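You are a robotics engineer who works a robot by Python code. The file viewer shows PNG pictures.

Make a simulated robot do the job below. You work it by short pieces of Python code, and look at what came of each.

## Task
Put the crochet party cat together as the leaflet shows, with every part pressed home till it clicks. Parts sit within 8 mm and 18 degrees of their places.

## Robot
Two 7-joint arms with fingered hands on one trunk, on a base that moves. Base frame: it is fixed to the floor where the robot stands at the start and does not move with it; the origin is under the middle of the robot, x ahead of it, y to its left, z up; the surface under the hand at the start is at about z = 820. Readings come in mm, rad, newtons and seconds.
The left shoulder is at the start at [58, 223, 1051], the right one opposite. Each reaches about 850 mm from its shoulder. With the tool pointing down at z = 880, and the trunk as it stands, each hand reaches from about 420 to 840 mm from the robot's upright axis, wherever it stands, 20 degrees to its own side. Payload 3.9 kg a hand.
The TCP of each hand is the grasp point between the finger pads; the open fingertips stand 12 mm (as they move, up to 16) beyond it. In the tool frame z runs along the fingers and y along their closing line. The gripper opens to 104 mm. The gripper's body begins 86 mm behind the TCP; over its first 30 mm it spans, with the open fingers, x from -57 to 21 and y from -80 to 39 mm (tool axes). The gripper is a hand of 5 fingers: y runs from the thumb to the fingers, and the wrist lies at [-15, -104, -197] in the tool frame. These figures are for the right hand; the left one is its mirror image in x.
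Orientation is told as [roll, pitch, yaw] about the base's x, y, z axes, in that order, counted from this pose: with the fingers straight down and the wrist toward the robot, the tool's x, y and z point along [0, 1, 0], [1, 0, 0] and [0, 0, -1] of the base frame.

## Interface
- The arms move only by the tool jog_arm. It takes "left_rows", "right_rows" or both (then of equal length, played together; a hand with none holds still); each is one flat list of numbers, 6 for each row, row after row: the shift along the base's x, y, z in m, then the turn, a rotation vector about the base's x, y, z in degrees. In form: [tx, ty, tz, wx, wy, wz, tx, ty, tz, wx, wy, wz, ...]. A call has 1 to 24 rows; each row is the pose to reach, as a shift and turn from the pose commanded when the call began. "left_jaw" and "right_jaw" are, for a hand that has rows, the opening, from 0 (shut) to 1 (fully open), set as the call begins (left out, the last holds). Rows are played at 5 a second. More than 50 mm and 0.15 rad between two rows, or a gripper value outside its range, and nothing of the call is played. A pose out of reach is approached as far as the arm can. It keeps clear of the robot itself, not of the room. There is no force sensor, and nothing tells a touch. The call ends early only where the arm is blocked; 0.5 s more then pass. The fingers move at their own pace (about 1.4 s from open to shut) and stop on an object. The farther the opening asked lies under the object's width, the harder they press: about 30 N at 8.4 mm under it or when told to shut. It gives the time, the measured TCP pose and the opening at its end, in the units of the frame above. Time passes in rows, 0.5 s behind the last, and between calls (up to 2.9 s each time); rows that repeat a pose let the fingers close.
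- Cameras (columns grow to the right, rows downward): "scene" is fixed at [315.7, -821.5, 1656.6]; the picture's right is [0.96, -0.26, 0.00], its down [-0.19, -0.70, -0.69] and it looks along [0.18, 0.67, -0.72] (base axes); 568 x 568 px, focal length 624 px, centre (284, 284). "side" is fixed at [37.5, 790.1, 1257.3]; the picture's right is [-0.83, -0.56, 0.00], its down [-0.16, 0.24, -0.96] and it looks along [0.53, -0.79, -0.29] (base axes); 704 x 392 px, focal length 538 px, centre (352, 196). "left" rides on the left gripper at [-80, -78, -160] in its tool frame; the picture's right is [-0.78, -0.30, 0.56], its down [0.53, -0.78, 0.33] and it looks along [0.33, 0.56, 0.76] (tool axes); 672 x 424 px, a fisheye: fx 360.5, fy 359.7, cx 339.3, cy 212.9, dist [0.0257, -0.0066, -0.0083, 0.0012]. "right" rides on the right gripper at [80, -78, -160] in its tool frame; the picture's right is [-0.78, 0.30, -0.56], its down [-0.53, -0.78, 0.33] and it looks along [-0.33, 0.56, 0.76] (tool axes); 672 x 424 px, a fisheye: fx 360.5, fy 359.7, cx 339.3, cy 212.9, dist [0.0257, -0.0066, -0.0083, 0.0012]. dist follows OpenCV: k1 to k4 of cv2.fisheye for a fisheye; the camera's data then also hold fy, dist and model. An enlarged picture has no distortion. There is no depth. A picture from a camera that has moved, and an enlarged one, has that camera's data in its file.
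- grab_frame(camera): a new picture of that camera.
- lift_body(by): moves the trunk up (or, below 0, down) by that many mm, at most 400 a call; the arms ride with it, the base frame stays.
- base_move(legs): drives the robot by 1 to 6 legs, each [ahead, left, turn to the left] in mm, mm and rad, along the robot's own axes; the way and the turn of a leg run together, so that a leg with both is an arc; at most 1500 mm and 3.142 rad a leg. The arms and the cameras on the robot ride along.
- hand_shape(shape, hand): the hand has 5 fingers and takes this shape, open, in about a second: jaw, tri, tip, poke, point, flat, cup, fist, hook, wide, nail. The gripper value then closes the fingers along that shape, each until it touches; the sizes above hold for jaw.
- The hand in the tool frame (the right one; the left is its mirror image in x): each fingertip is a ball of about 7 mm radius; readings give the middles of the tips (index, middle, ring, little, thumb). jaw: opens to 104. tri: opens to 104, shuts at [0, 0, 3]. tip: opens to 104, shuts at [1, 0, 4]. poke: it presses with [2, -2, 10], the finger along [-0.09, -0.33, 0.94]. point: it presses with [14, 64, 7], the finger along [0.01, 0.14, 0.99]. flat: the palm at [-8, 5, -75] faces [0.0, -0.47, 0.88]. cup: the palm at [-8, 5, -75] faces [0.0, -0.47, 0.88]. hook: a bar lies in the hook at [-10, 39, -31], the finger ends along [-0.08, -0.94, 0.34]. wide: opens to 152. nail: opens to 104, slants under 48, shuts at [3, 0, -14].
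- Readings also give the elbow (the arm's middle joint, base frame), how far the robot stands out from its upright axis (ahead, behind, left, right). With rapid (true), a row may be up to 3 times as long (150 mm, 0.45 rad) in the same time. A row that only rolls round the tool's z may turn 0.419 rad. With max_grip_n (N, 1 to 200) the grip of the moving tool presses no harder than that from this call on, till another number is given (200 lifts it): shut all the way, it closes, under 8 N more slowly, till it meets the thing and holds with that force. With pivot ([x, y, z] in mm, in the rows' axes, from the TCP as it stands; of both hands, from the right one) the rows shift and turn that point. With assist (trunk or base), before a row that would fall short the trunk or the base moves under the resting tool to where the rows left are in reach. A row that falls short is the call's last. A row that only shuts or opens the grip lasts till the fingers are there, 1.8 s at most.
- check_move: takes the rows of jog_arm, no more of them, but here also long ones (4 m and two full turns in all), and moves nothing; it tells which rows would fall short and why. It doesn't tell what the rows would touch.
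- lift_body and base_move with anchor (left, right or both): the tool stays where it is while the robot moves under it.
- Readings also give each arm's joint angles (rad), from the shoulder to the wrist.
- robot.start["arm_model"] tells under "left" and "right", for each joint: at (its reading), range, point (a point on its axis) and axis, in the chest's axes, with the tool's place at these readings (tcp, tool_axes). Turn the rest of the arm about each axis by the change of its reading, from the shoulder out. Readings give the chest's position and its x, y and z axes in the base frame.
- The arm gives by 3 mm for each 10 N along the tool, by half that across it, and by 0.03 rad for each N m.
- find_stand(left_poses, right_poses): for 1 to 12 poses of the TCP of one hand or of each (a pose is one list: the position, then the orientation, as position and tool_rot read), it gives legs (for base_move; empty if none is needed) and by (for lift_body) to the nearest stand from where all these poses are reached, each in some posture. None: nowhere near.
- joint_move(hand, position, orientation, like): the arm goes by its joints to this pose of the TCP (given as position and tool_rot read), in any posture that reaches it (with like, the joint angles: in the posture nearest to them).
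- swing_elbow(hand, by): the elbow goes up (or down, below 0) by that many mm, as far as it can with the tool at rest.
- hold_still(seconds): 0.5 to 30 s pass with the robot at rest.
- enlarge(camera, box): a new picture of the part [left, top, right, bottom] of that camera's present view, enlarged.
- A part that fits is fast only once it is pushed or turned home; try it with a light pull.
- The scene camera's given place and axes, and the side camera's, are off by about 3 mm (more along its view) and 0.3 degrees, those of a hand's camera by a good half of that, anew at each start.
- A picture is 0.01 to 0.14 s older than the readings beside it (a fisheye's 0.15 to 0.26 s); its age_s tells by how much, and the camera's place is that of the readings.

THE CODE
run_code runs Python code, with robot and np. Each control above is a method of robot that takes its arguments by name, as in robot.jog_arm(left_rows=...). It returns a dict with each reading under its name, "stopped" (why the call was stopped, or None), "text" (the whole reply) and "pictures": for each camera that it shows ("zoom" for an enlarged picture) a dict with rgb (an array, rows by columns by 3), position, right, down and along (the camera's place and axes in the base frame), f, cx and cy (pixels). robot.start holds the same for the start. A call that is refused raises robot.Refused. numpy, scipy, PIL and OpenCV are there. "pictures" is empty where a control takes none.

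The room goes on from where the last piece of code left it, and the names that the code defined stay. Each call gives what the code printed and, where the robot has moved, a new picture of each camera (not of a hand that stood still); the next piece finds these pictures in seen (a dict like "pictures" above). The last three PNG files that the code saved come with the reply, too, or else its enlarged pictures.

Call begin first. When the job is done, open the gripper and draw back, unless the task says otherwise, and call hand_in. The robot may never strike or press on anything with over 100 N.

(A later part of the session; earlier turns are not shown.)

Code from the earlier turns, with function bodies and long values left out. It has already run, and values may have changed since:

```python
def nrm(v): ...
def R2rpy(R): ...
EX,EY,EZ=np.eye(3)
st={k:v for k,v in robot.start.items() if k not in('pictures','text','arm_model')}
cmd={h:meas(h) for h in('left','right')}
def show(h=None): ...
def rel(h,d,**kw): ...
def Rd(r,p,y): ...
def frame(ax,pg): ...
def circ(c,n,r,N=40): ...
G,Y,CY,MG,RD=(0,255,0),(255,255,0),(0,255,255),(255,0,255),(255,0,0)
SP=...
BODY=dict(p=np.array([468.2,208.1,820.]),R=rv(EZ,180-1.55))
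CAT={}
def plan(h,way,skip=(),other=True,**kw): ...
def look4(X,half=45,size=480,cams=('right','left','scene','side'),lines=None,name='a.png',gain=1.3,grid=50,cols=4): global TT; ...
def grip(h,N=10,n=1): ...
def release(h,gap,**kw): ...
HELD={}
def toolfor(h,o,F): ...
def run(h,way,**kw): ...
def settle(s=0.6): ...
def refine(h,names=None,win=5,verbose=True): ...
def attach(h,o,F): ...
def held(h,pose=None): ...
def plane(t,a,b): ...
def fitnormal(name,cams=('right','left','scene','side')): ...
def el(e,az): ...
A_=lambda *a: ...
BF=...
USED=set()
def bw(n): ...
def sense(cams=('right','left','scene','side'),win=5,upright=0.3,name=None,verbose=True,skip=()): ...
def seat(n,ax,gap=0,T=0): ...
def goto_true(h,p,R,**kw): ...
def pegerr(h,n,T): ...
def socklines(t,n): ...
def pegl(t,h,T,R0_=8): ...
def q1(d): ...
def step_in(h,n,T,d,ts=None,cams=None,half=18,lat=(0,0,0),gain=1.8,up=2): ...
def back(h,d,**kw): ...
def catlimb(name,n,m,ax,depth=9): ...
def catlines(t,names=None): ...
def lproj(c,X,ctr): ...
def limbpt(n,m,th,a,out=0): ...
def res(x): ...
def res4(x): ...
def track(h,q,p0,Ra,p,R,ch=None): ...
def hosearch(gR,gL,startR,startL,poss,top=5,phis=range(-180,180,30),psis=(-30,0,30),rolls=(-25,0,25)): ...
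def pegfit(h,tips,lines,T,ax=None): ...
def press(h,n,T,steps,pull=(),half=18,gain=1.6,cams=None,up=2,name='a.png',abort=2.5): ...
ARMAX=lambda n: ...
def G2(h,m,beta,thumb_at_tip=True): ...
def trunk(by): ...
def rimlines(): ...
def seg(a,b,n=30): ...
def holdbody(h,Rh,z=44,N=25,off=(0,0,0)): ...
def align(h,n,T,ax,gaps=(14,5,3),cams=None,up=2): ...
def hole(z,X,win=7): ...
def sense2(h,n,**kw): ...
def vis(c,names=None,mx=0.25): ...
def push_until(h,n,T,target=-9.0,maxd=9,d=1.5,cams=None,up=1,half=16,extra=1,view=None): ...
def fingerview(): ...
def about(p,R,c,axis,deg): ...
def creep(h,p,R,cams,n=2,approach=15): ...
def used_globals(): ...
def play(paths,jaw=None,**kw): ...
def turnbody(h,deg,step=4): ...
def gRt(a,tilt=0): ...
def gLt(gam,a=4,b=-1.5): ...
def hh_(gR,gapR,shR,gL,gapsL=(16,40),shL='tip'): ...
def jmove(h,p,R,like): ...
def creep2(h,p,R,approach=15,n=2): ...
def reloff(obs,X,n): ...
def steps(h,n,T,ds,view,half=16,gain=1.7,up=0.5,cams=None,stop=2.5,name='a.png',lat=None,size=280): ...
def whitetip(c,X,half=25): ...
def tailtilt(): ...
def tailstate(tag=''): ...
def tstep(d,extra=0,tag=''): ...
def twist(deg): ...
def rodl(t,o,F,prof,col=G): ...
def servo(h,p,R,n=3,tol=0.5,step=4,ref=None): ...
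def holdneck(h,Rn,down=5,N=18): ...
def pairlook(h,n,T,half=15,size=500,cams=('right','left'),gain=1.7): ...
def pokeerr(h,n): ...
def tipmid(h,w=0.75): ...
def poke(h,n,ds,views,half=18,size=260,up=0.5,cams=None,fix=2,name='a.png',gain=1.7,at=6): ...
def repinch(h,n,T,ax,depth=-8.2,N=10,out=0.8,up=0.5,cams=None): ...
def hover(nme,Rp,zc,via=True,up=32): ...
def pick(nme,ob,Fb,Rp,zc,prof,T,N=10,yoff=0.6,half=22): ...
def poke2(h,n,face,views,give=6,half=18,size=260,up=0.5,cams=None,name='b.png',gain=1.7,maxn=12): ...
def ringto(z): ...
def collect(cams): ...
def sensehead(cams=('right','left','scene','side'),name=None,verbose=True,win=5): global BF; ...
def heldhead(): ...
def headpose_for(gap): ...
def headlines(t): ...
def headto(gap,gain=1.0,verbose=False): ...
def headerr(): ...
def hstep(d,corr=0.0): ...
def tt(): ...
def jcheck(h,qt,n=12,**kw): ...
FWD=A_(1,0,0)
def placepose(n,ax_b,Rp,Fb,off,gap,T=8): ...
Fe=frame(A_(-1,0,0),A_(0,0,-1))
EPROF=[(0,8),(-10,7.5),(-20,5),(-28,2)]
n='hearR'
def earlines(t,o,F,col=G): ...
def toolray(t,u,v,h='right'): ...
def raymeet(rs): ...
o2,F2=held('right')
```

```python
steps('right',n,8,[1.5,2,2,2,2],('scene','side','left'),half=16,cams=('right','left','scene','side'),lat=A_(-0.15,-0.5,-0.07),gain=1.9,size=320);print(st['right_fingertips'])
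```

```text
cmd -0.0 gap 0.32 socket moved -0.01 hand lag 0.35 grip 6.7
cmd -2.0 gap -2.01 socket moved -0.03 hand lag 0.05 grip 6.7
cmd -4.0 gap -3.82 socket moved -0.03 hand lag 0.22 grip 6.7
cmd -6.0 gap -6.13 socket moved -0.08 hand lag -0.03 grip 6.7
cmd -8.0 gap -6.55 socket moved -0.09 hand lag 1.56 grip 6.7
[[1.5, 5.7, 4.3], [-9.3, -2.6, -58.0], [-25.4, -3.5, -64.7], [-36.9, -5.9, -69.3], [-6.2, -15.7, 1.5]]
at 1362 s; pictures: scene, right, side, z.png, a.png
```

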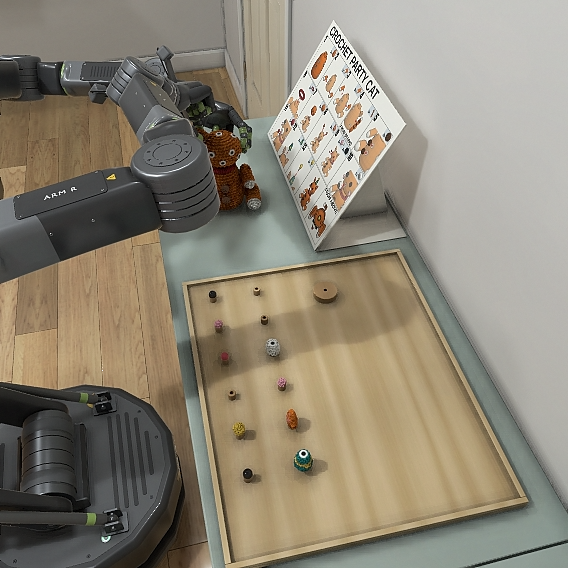

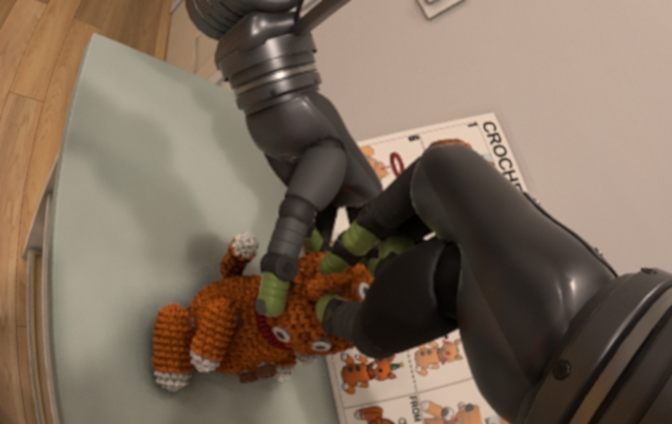

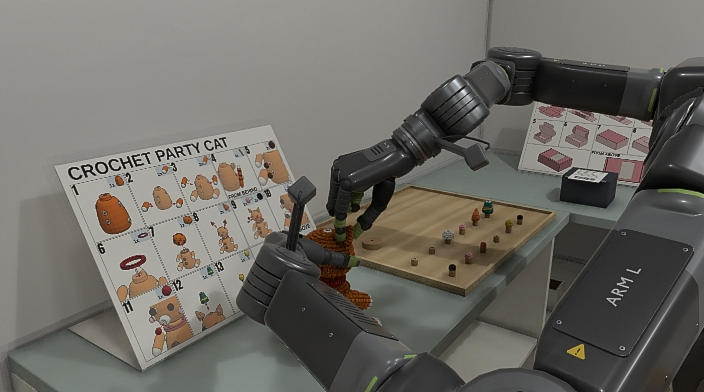

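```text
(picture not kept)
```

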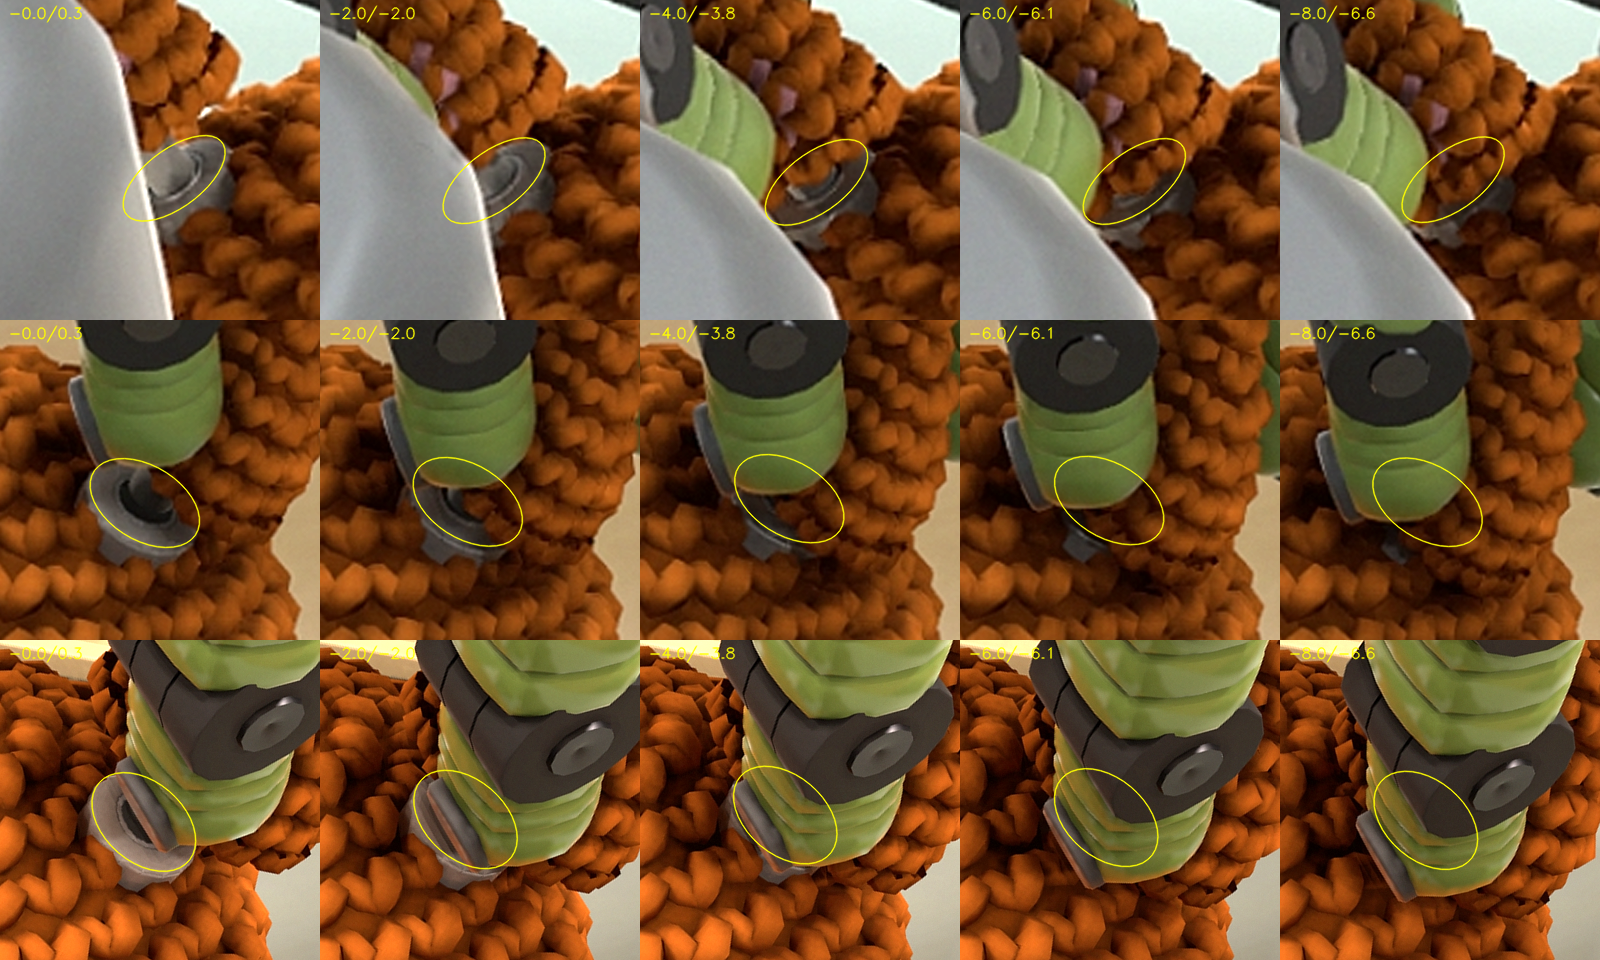

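```python
steps('right',n,8,[0,1.5,1.5,1.5],('scene','side','right'),half=18,cams=('right','left','scene','side'),gain=1.9,size=400);print(st['right_fingertips'],st['left_fingertips'])
```

```text
cmd -6.6 gap -6.68 socket moved -0.02 hand lag -0.10 grip 6.7
cmd -8.1 gap -8.24 socket moved 0.06 hand lag -0.24 grip 6.7
cmd -9.6 gap -8.32 socket moved 0.04 hand lag 1.20 grip 6.7
cmd -11.1 gap -8.31 socket moved 0.23 hand lag 2.53 grip 6.8
[[1.5, 5.7, 4.3], [-9.3, -2.6, -58.0], [-25.4, -3.5, -64.7], [-36.9, -5.9, -69.3], [-6.2, -15.7, 1.5]] [[-8.9, 42.3, 3.3], [9.1, 42.0, 3.9], [25.1, -3.4, -65.6], [37.4, -5.9, -71.6], [0.5, -49.4, 4.4]]
at 1365 s; pictures: scene, side, z.png, a.png
```

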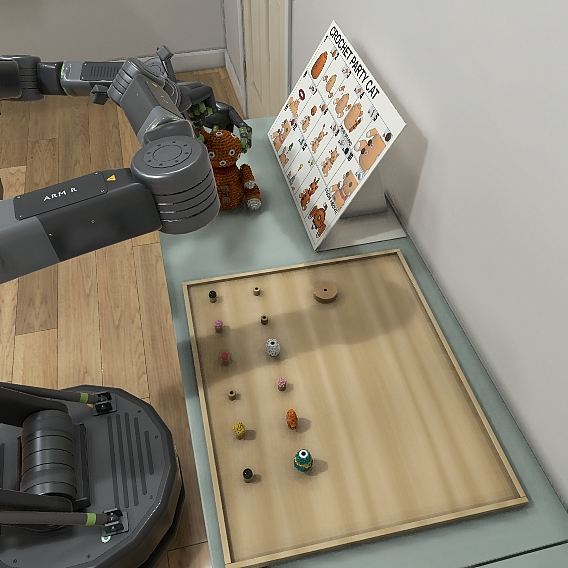

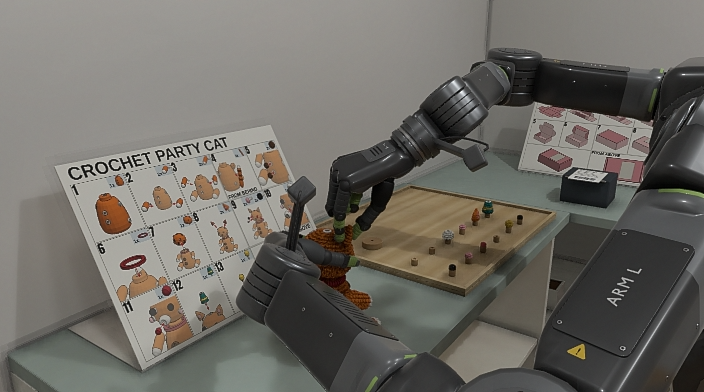

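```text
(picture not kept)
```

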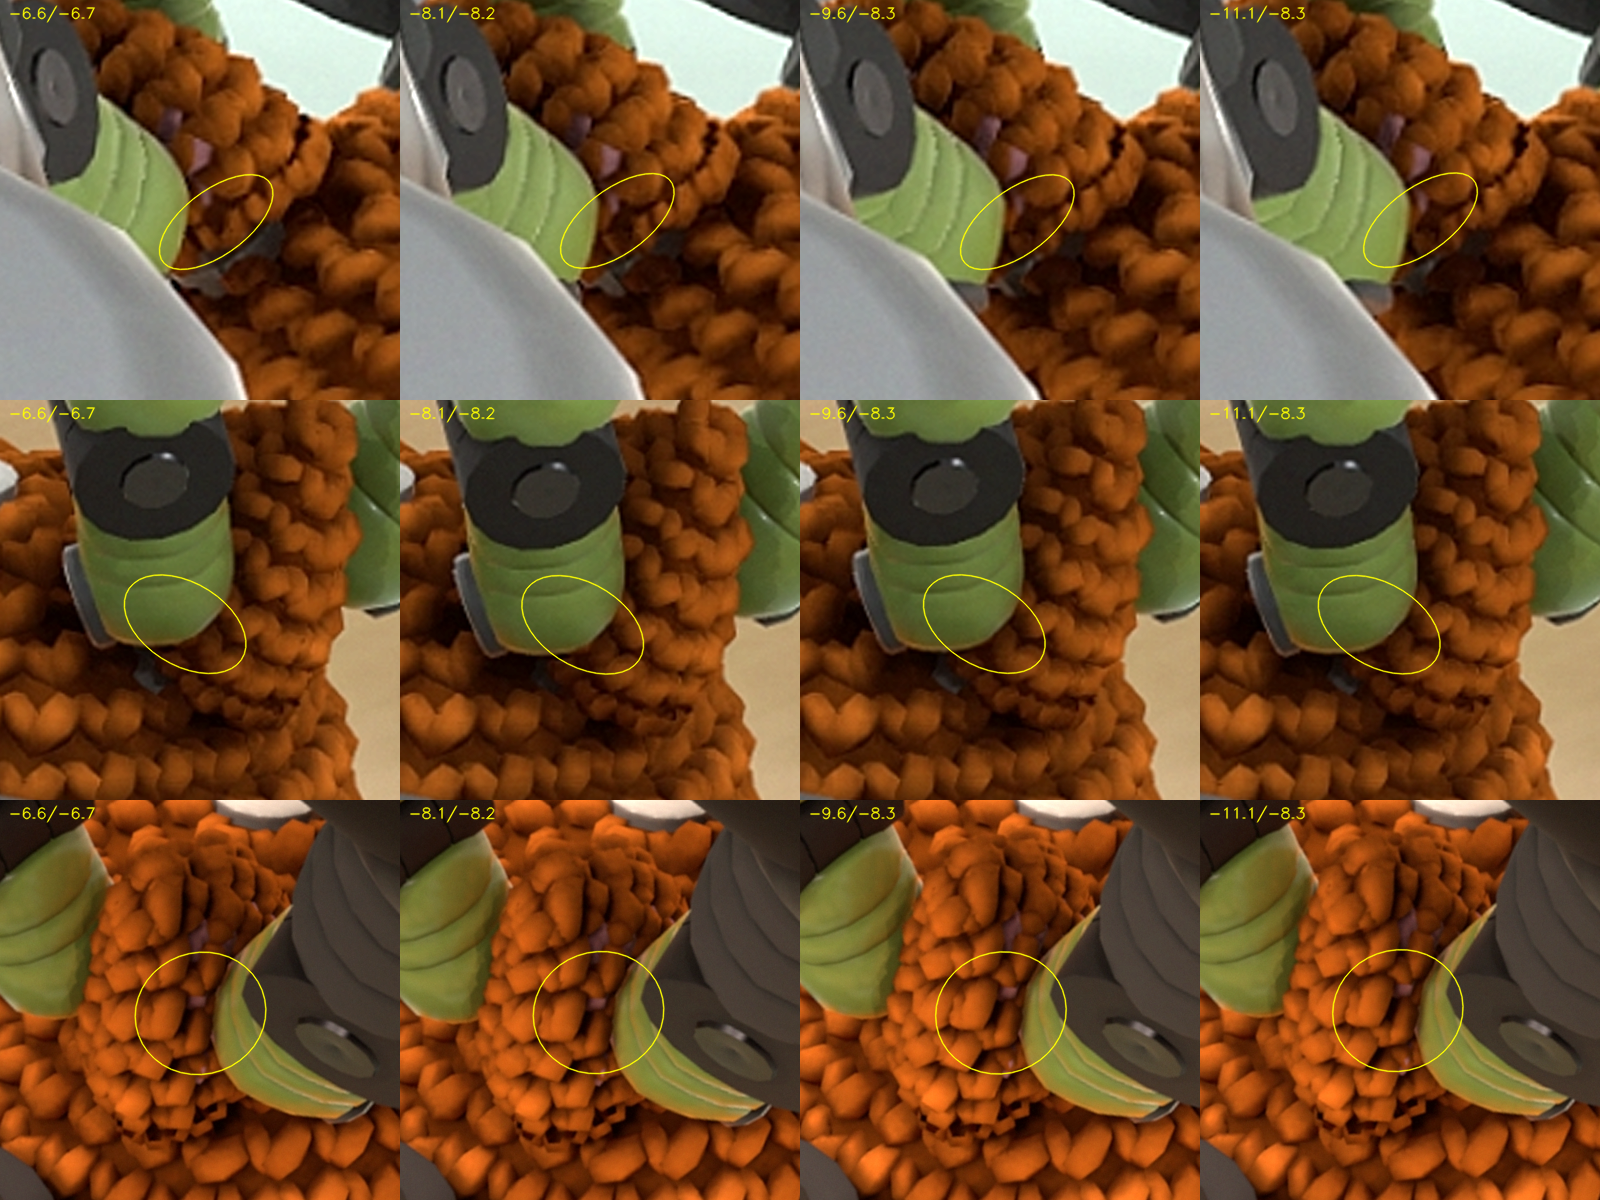

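```python
steps('right',n,8,[-4,-1.5,-1.5,-1],('scene','side','right'),half=18,cams=('right','left','scene','side'),gain=1.9,size=400);print(st['right_fingertips'],st['left_fingertips'])
```

```text
cmd -4.3 gap -7.74 socket moved -0.28 hand lag -3.16 grip 6.7
cmd -2.8 gap -7.75 socket moved -0.55 hand lag -4.41 grip 6.7
cmd -1.3 gap -7.81 socket moved -0.69 hand lag -5.84 grip 6.6
cmd -0.3 gap -5.84 socket moved -0.81 hand lag -4.76 grip 6.5
[[1.5, 5.7, 4.3], [-9.3, -2.6, -58.0], [-25.4, -3.5, -64.7], [-36.9, -5.9, -69.3], [-6.2, -15.7, 1.5]] [[-8.9, 40.9, 3.3], [8.6, 40.7, 4.1], [25.1, -3.4, -65.6], [37.4, -5.9, -71.6], [0.0, -51.1, 3.5]]
at 1369 s; pictures: scene, right, side, z.png, a.png
```

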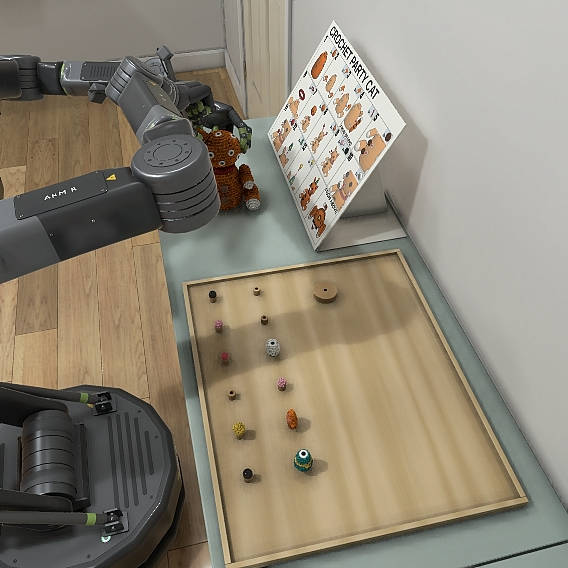

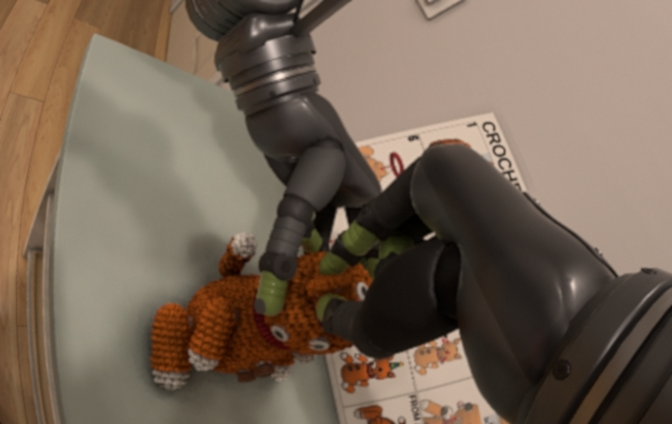

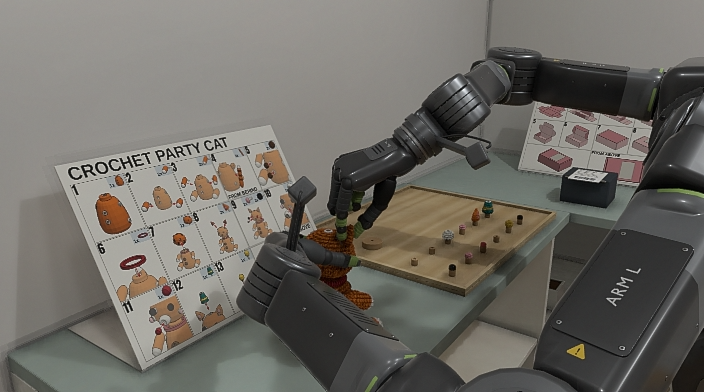

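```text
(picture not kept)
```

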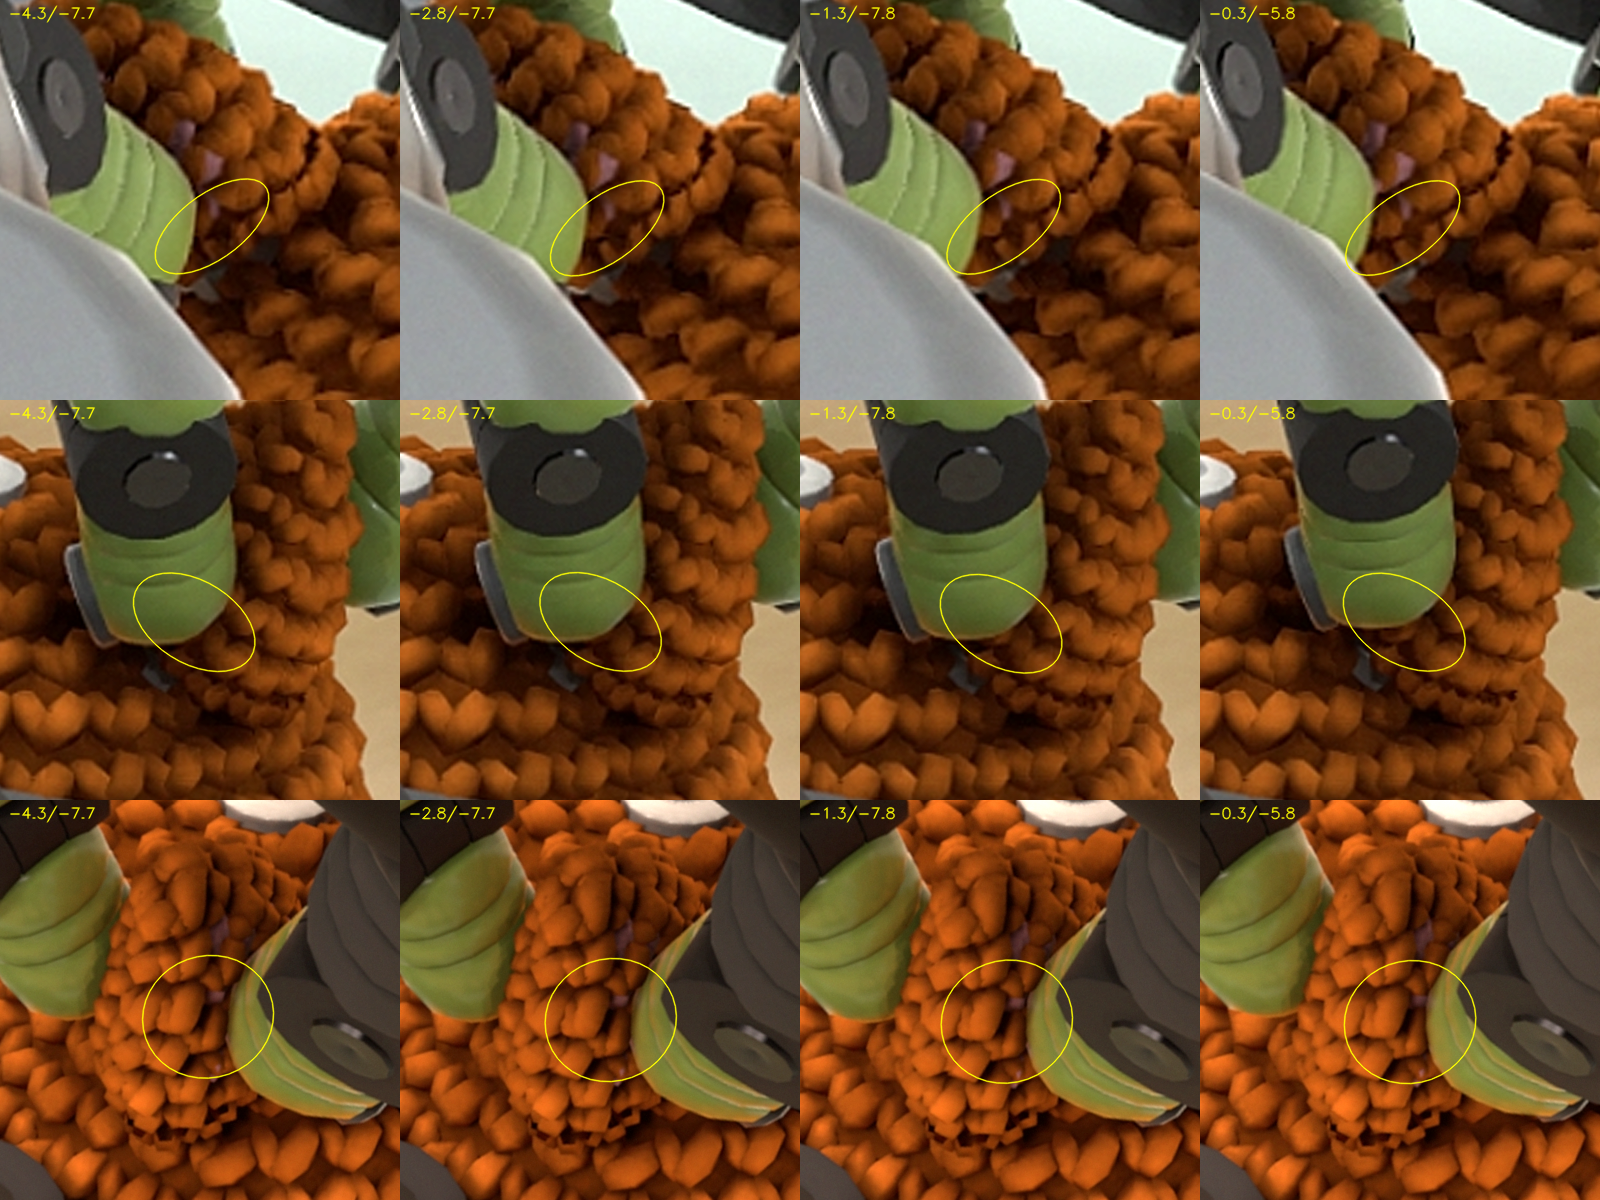

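```python
rel('right',-bw(n)[1]*1.0);release('right',26);settle();rel('right',bw(n)[1]*25+[0,0,10],step=8)
USED.add(n);s_,nn_=BF[n];CAT['earR']=[(s_+nn_*6+np.cross(FWD,nn_)*k,s_+nn_*25,r) for k,r in ((-6,7),(6,7))]
rel('right',[0,-60,30]);settle();sense(upright=0.5)
def earcheck(n,cams=('right','left','scene','side'),name='a.png',size=500):
    o,F=seat(n,BODY['R']@FWD,-8,8);look4(o-F[:,1]*10,half=28,size=size,gain=1.5,cams=cams,lines=lambda t:earlines(t,o,F),name=name)
earcheck(n)
```

```text
seen right:headtop right:heyeR right:hchkR left:headtop left:muz(0.5) scene:headtop scene:hearL scene:heyeL scene:heyeR scene:hchkL scene:hmuz side:headtop +2 static
body [471.17 211.39 820.41] rpy [  0.47   0.54 -95.48] moved [ 0.1   0.42 -0.14  0.02  0.16 -0.18] {'right': [-0.46, -0.47, -0.85], 'left': [-0.91, -0.02, -0.99]}
at 1375 s; pictures: scene, right, side, z.png, a.png
```

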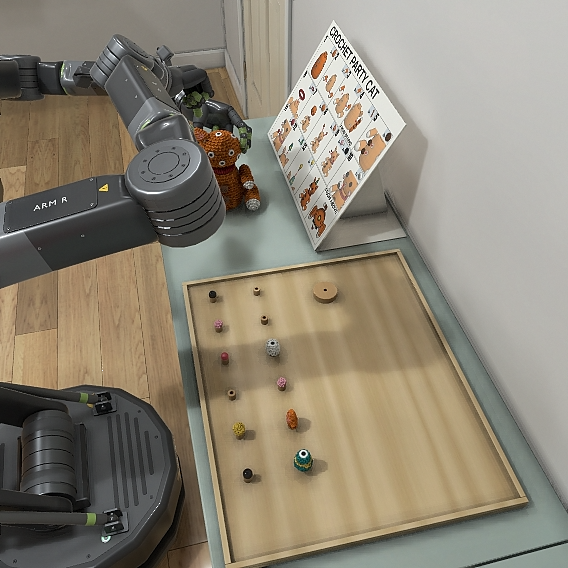

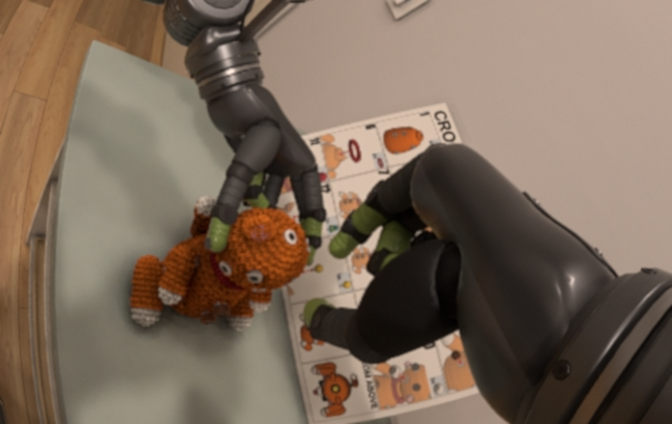

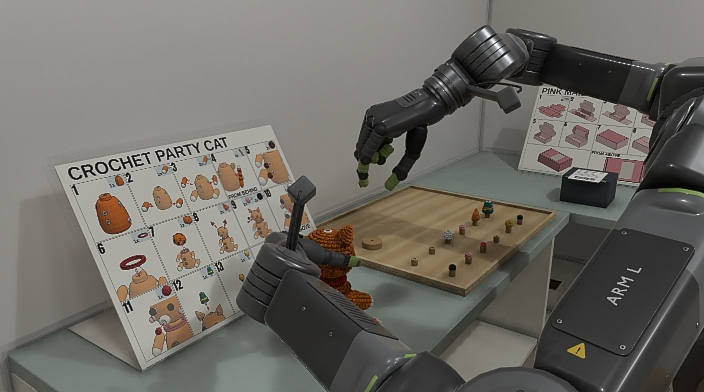

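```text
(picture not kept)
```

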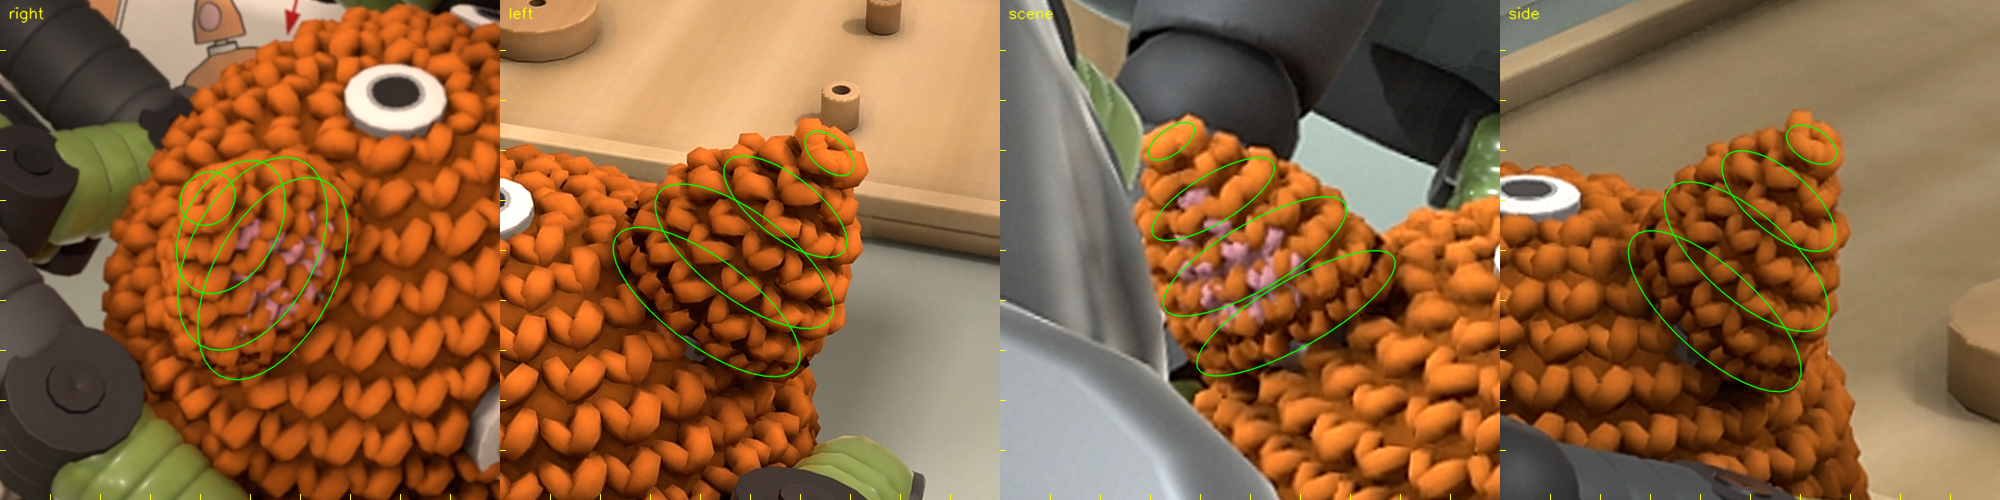

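```python
Rp=Rd(-32,0,0)
pp=A_(*SP['ear2'][:2],851)-3.7*Rp[:,2]
way=[([440,60,1050],Rd(-5,0,35)),([460,-120,1010],Rd(-10,0,0)),(pp+[0,0,100],Rp),(pp+[0,0,36],Rp)]
plan('right',way);release('right',34)
run('right',way);settle();refine('right');show('right')
ob=A_(*SP['ear2'][:2],841.3)
look4(ob+[0,0,10],half=25,size=500,cams=('right','scene','side'),gain=1.4,lines=lambda t:earlines(t,ob,Fe)+[(circ(ob-[0,0,13],EZ,6.35),CY)])
```

```text
right [ 440.   60. 1050.] ik True mg 0.58 [(65.3, 'cat_earR', 't0'), (78.5, 'cat_head', 't0'), (104.5, 'OTHER', 't0'), (136.1, 'body', 't0')]
right [ 460. -120. 1010.] ik True mg 0.40 [(140.3, 'cat_head', 'f0'), (154.0, 'chk1', 't4'), (154.3, 'cat_earR', 'f0'), (158.8, 'eye1', 't4')]
right [ 458.99 -348.9   954.14] ik True mg 0.34 [(73.9, 'ear2', 't4'), (98.1, 'hat', 't4'), (101.5, 'pom', 't4'), (104.6, 'chk2', 't0')]
right [ 458.99 -348.9   890.14] ik True mg 0.35 [(14.2, 'ear2', 't0'), (52.6, 'tray', 't4'), (53.1, 'pom', 't4'), (58.6, 'table', 't4')]
every row is in reach
refine right ['muz'] dx [ 1.35  0.25  0.67  0.55 -0.21 -0.77] res [0.07]
right p [ 457.7 -348.2  887.6] err [-1.29  0.7  -2.54] rerr [ 0.2   0.06 -0.  ] gap 33.9 q [ 1.75  1.07 -1.99  2.15  0.62 -1.46  1.07]
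at 1382 s; pictures: scene, right, side, a.png
```

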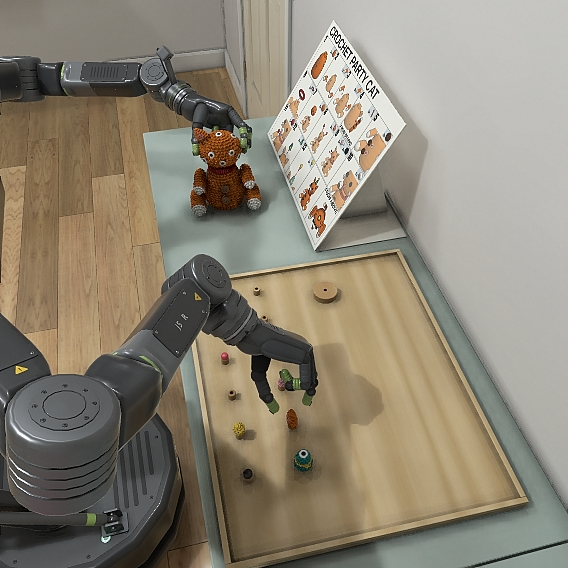

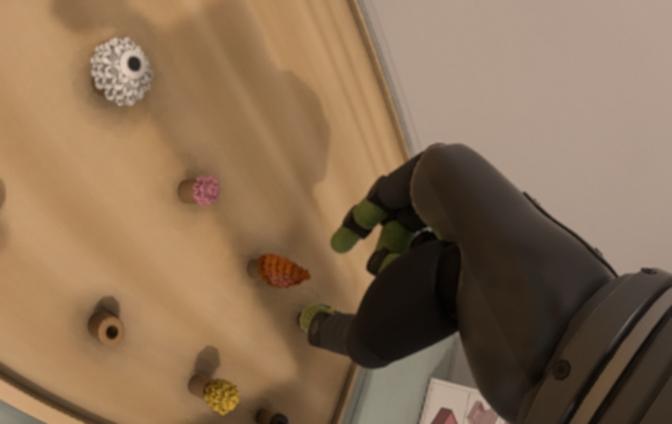

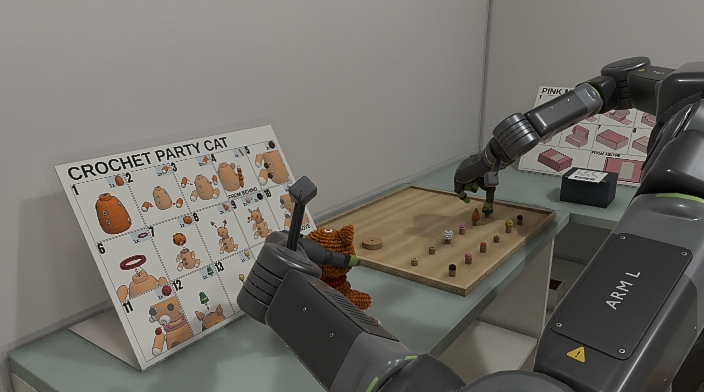

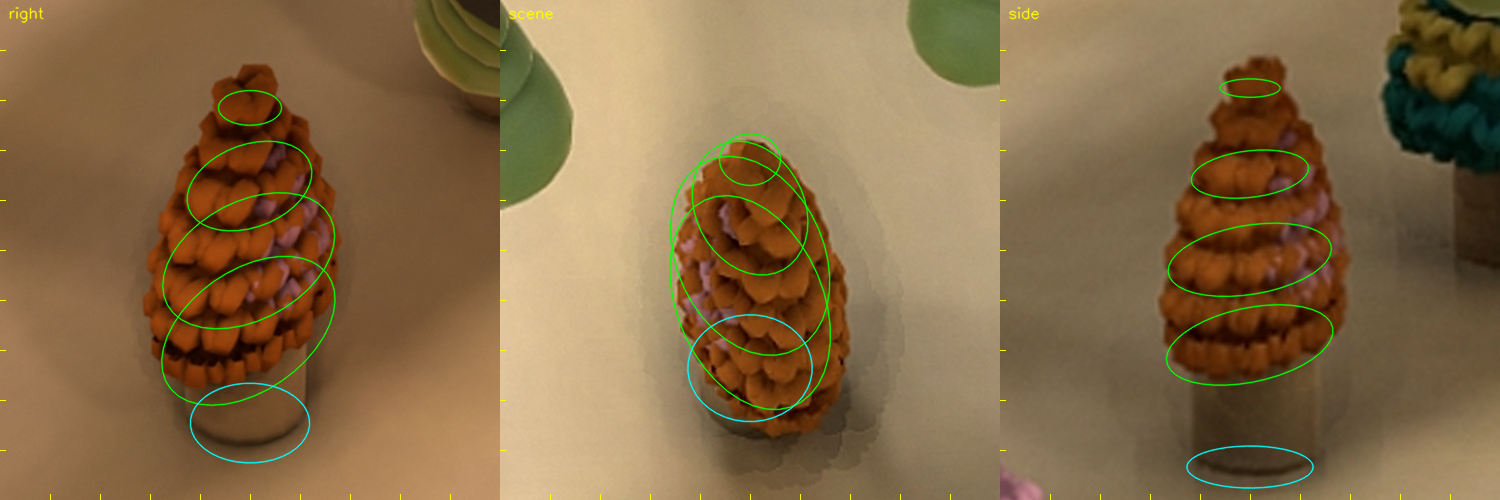

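```python
ob=A_(459.7,-352.8,841.0)
pick('ear2',ob,Fe,Rp,851.5,EPROF,8,N=5,yoff=2.5,half=25)
o2,F2=held('right');look4(o2+[0,0,8],half=28,size=600,gain=1.6,cams=('right','scene','side'),lines=lambda t:pegl(t,'right',8,8)+earlines(t,o2,F2))
```

```text
final err [-1.01  0.31  0.95]
right gap 8.6 [[1.1, 9.6, 5.5], [-8.6, -3.7, -54.3], [-25.3, -6.5, -62.0], [-36.9, -8.5, -67.0], [0.1, -15.3, 1.8]]
right gap 7.8 [[1.2, 9.8, 4.3], [-8.5, -3.1, -57.2], [-25.1, -5.4, -64.4], [-37.1, -6.0, -69.2], [0.4, -14.7, 3.8]]
7.4 [[1.2, 8.7, 4.8], [-8.5, -3.1, -57.2], [-25.1, -5.4, -64.4], [-35.3, -5.7, -69.9], [-0.3, -15.5, 3.0]]
at 1395 s; pictures: scene, right, side, b.png, a.png
```

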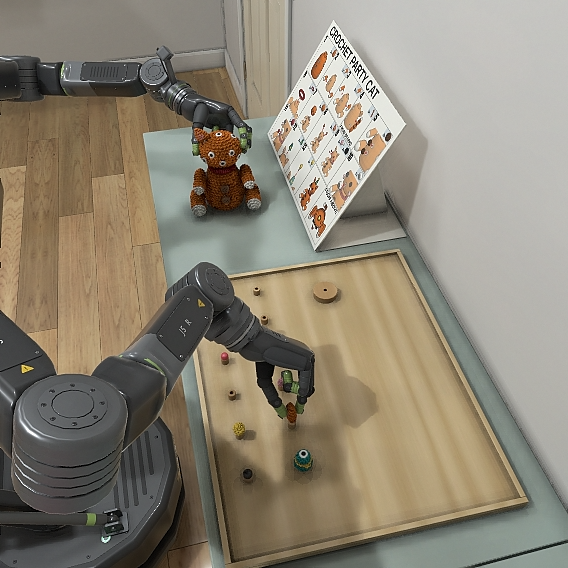

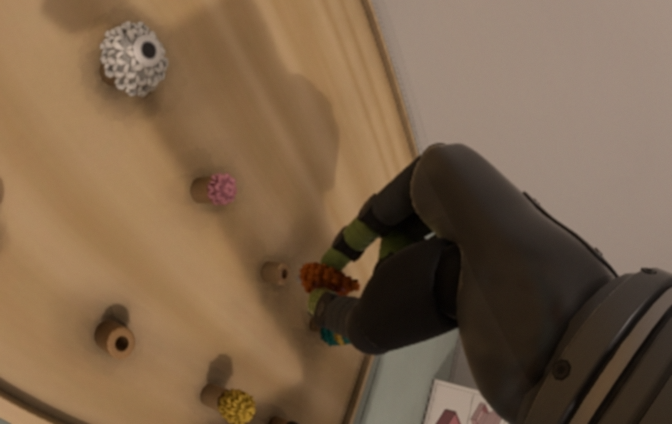

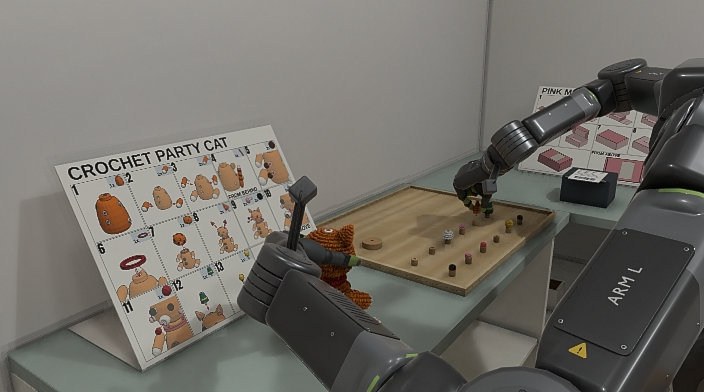

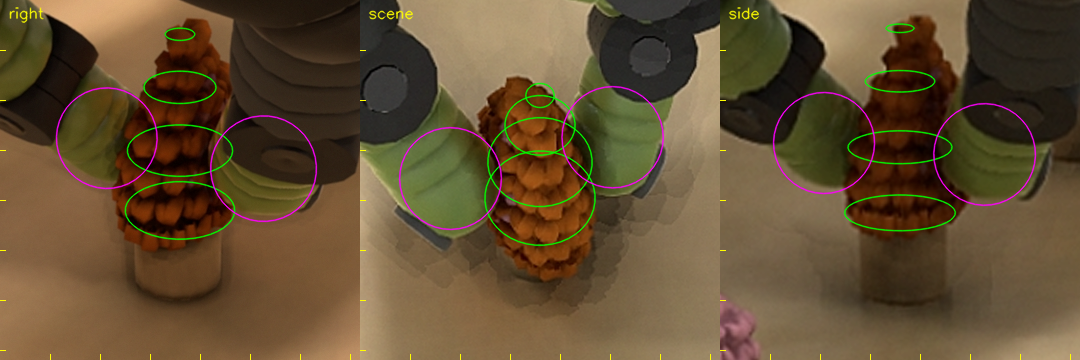

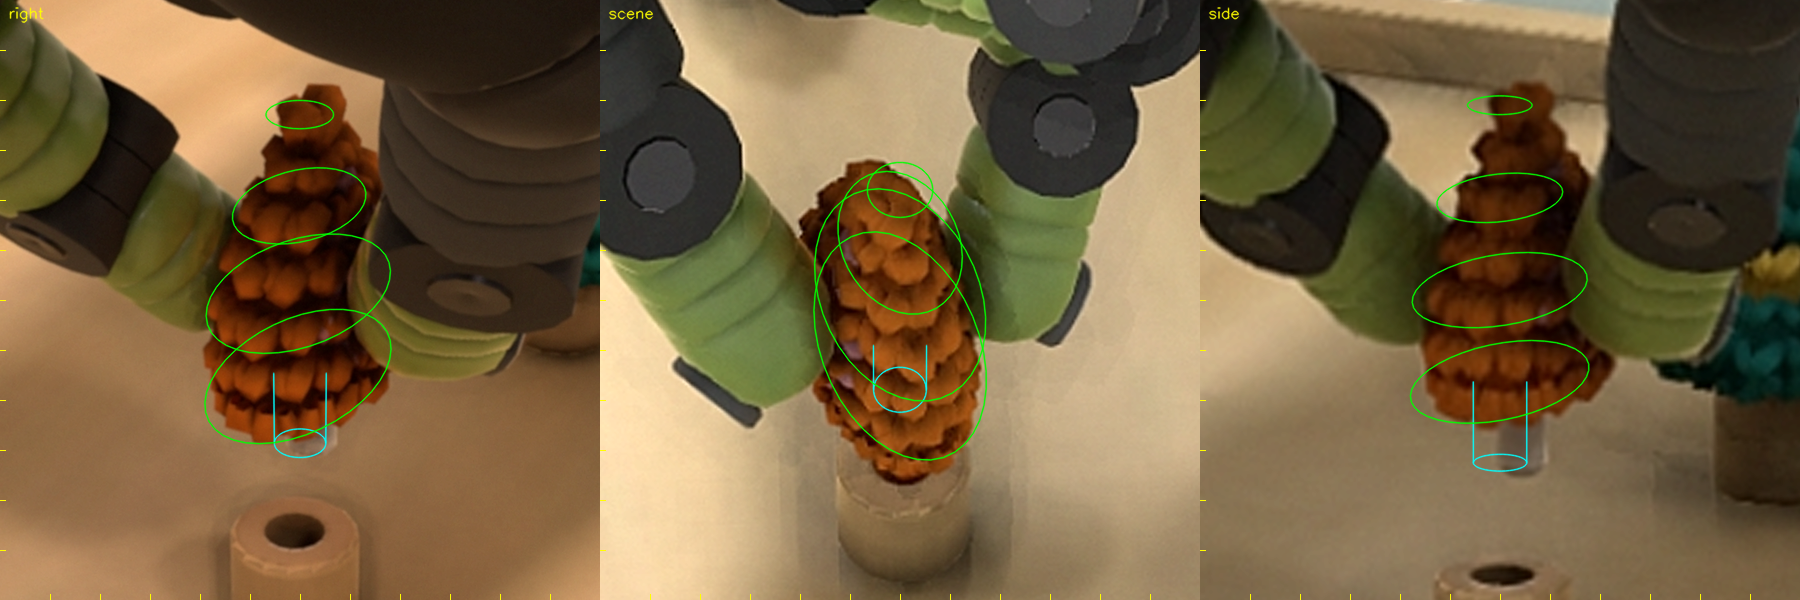

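```python
RT=[toolray(TT['right'],311,446),toolray(TT['side'],323,465)];RA=[toolray(TT['right'],311,112),toolray(TT['side'],321,107),toolray(TT['scene'],278,192)]
def setheld(RT,RA,L=None):
    tipT,e1=raymeet(RT);apT,e2=raymeet(RA);ho,hF=HELD['right'];pg=nrm(tipT-apT)
    print('tip',tipT,'was',ho+8*hF[:,1],e1,'apex',apT,e2,'len',np.linalg.norm(tipT-apT),'dir change',np.degrees(np.arccos(min(1,pg@hF[:,1]))))
    HELD['right']=(tipT-8*pg,frame(hF[:,0]-(hF[:,0]@pg)*pg,pg))
setheld(RT,RA)
n='hearL';p,R=toolfor('right',*seat(n,BODY['R']@FWD,35,8));print(p,np.degrees(R2rpy(R)))
way=[(cmd['right'][0]+[0,0,70],cmd['right'][1]),([470,-100,1020],Rd(-10,0,15)),([490,80,1050],Rd(-5,0,55)),(p+[0,-50,20],R),(p,R)]
p2,R2=toolfor('right',*seat(n,BODY['R']@FWD,-8,8));plan('right',way+[(p2,R2)])
```

```text
tip [10.29 -4.08 19.76] was [10.04 -2.14 20.27] [0.51 0.51] apex [-8.59 -4.12 -9.75] [0.64 0.41 0.23] len 35.03696610060835 dir change 0.39297341149025505
[ 525.27  208.33 1030.93] [-2.57 -0.49 84.55]
right [ 460.81 -350.89  945.  ] ik True mg 0.35 [(59.3, 'hat', 't0'), (60.2, 'tray', 't0'), (64.8, 'pom', 't4'), (66.2, 'table', 't0')]
right [ 470. -100. 1020.] ik True mg 0.34 [(96.4, 'chk2', 't0'), (106.3, 'pom', 't4'), (109.5, 'hat', 't0'), (110.8, 'muz', 't0')]
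right [ 490.   80. 1050.] ik True mg 0.50 [(109.7, 'cat_head', 'f0'), (124.2, 'OTHER', 'f0'), (127.3, 'cat_earR', 'f0'), (155.5, 'cat_ring', 't0')]
right [ 525.27  158.33 1050.93] ik True mg 0.36 [(71.4, 'cat_head', 't0'), (76.3, 'OTHER', 't0'), (95.5, 'cat_earR', 't0'), (128.8, 'body', 't0')]
right [ 525.27  208.33 1030.93] ik True mg 0.20 [(36.2, 'OTHER', 't0'), (46.0, 'cat_head', 't0'), (75.8, 'cat_earR', 't0'), (104.6, 'body', 't0')]
right [503.88 210.73 993.7 ] ik True mg 0.23 [(4.0, 'cat_head', 't0'), (9.9, 'OTHER', 't0'), (46.3, 'cat_earR', 't0'), (62.7, 'body', 't0')]
every row is in reach
at 1395 s; pictures: scene, side
```

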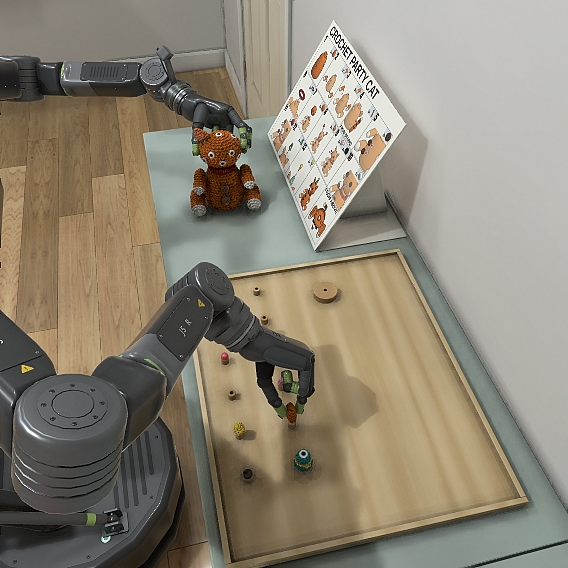

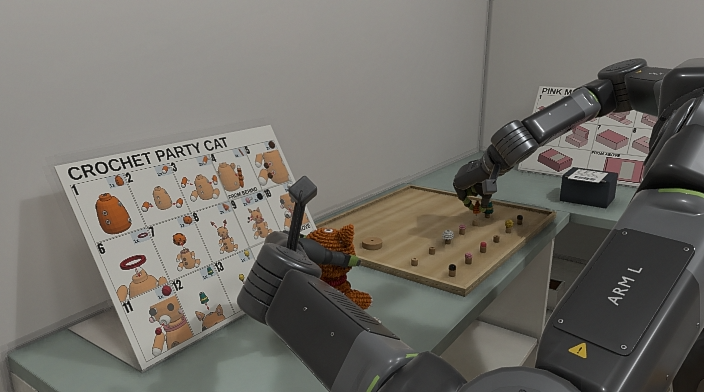

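```python
run('right',way,step=25,dstep=5);settle();sense(upright=0.5);show('right');print(st['right_finger_gap'],st['right_fingertips'][0],st['right_fingertips'][4])
o2,F2=held('right');look4(o2-F2[:,1]*8,half=30,size=600,gain=1.5,cams=('right','left','scene','side'),lines=lambda t:pegl(t,'right',8,8)+earlines(t,o2,F2),cols=2)
```

```text
seen right:headtop right:hearL right:heyeR left:headtop left:muz(0.5) scene:hearL scene:heyeL scene:hchkL scene:hmuz side:headtop +2 static
body [472.06 210.78 820.53] rpy [  0.7    0.45 -95.22] moved [ 0.88 -0.61  0.12 -0.12 -0.23  0.26] {'right': [-1.32, -0.49, -2.49], 'left': [-0.6, 0.17, -0.88]}
right p [ 523.4  208.1 1028. ] err [-1.87 -0.23 -2.93] rerr [-0.01  0.23 -0.04] gap 7.6 q [ 1.73 -0.18 -1.46  0.83  1.85 -1.11 -0.52]
7.6 [1.2, 8.7, 4.8] [-0.3, -15.5, 3.0]
at 1404 s; pictures: scene, right, side, z.png, a.png
```

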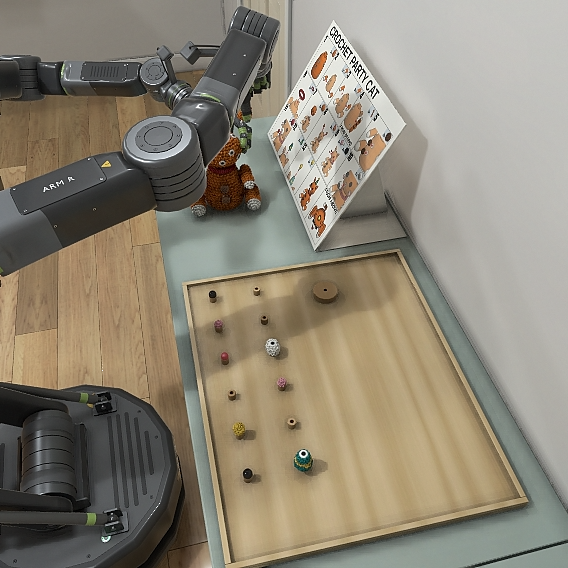

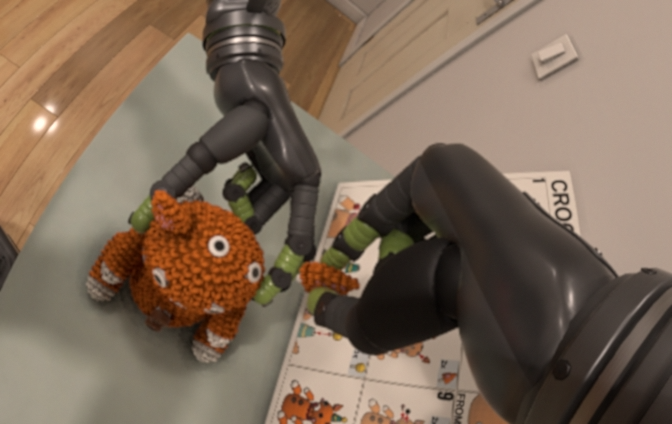

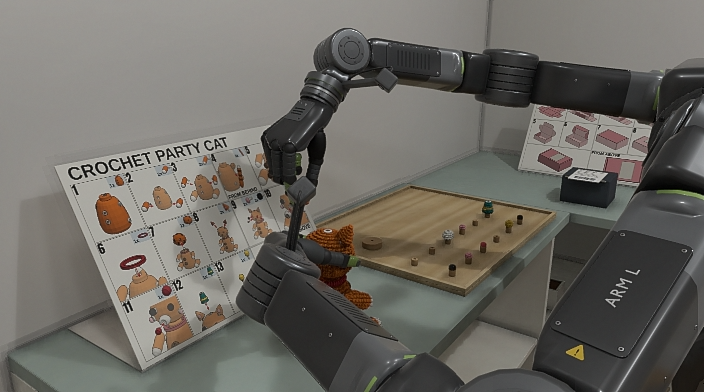

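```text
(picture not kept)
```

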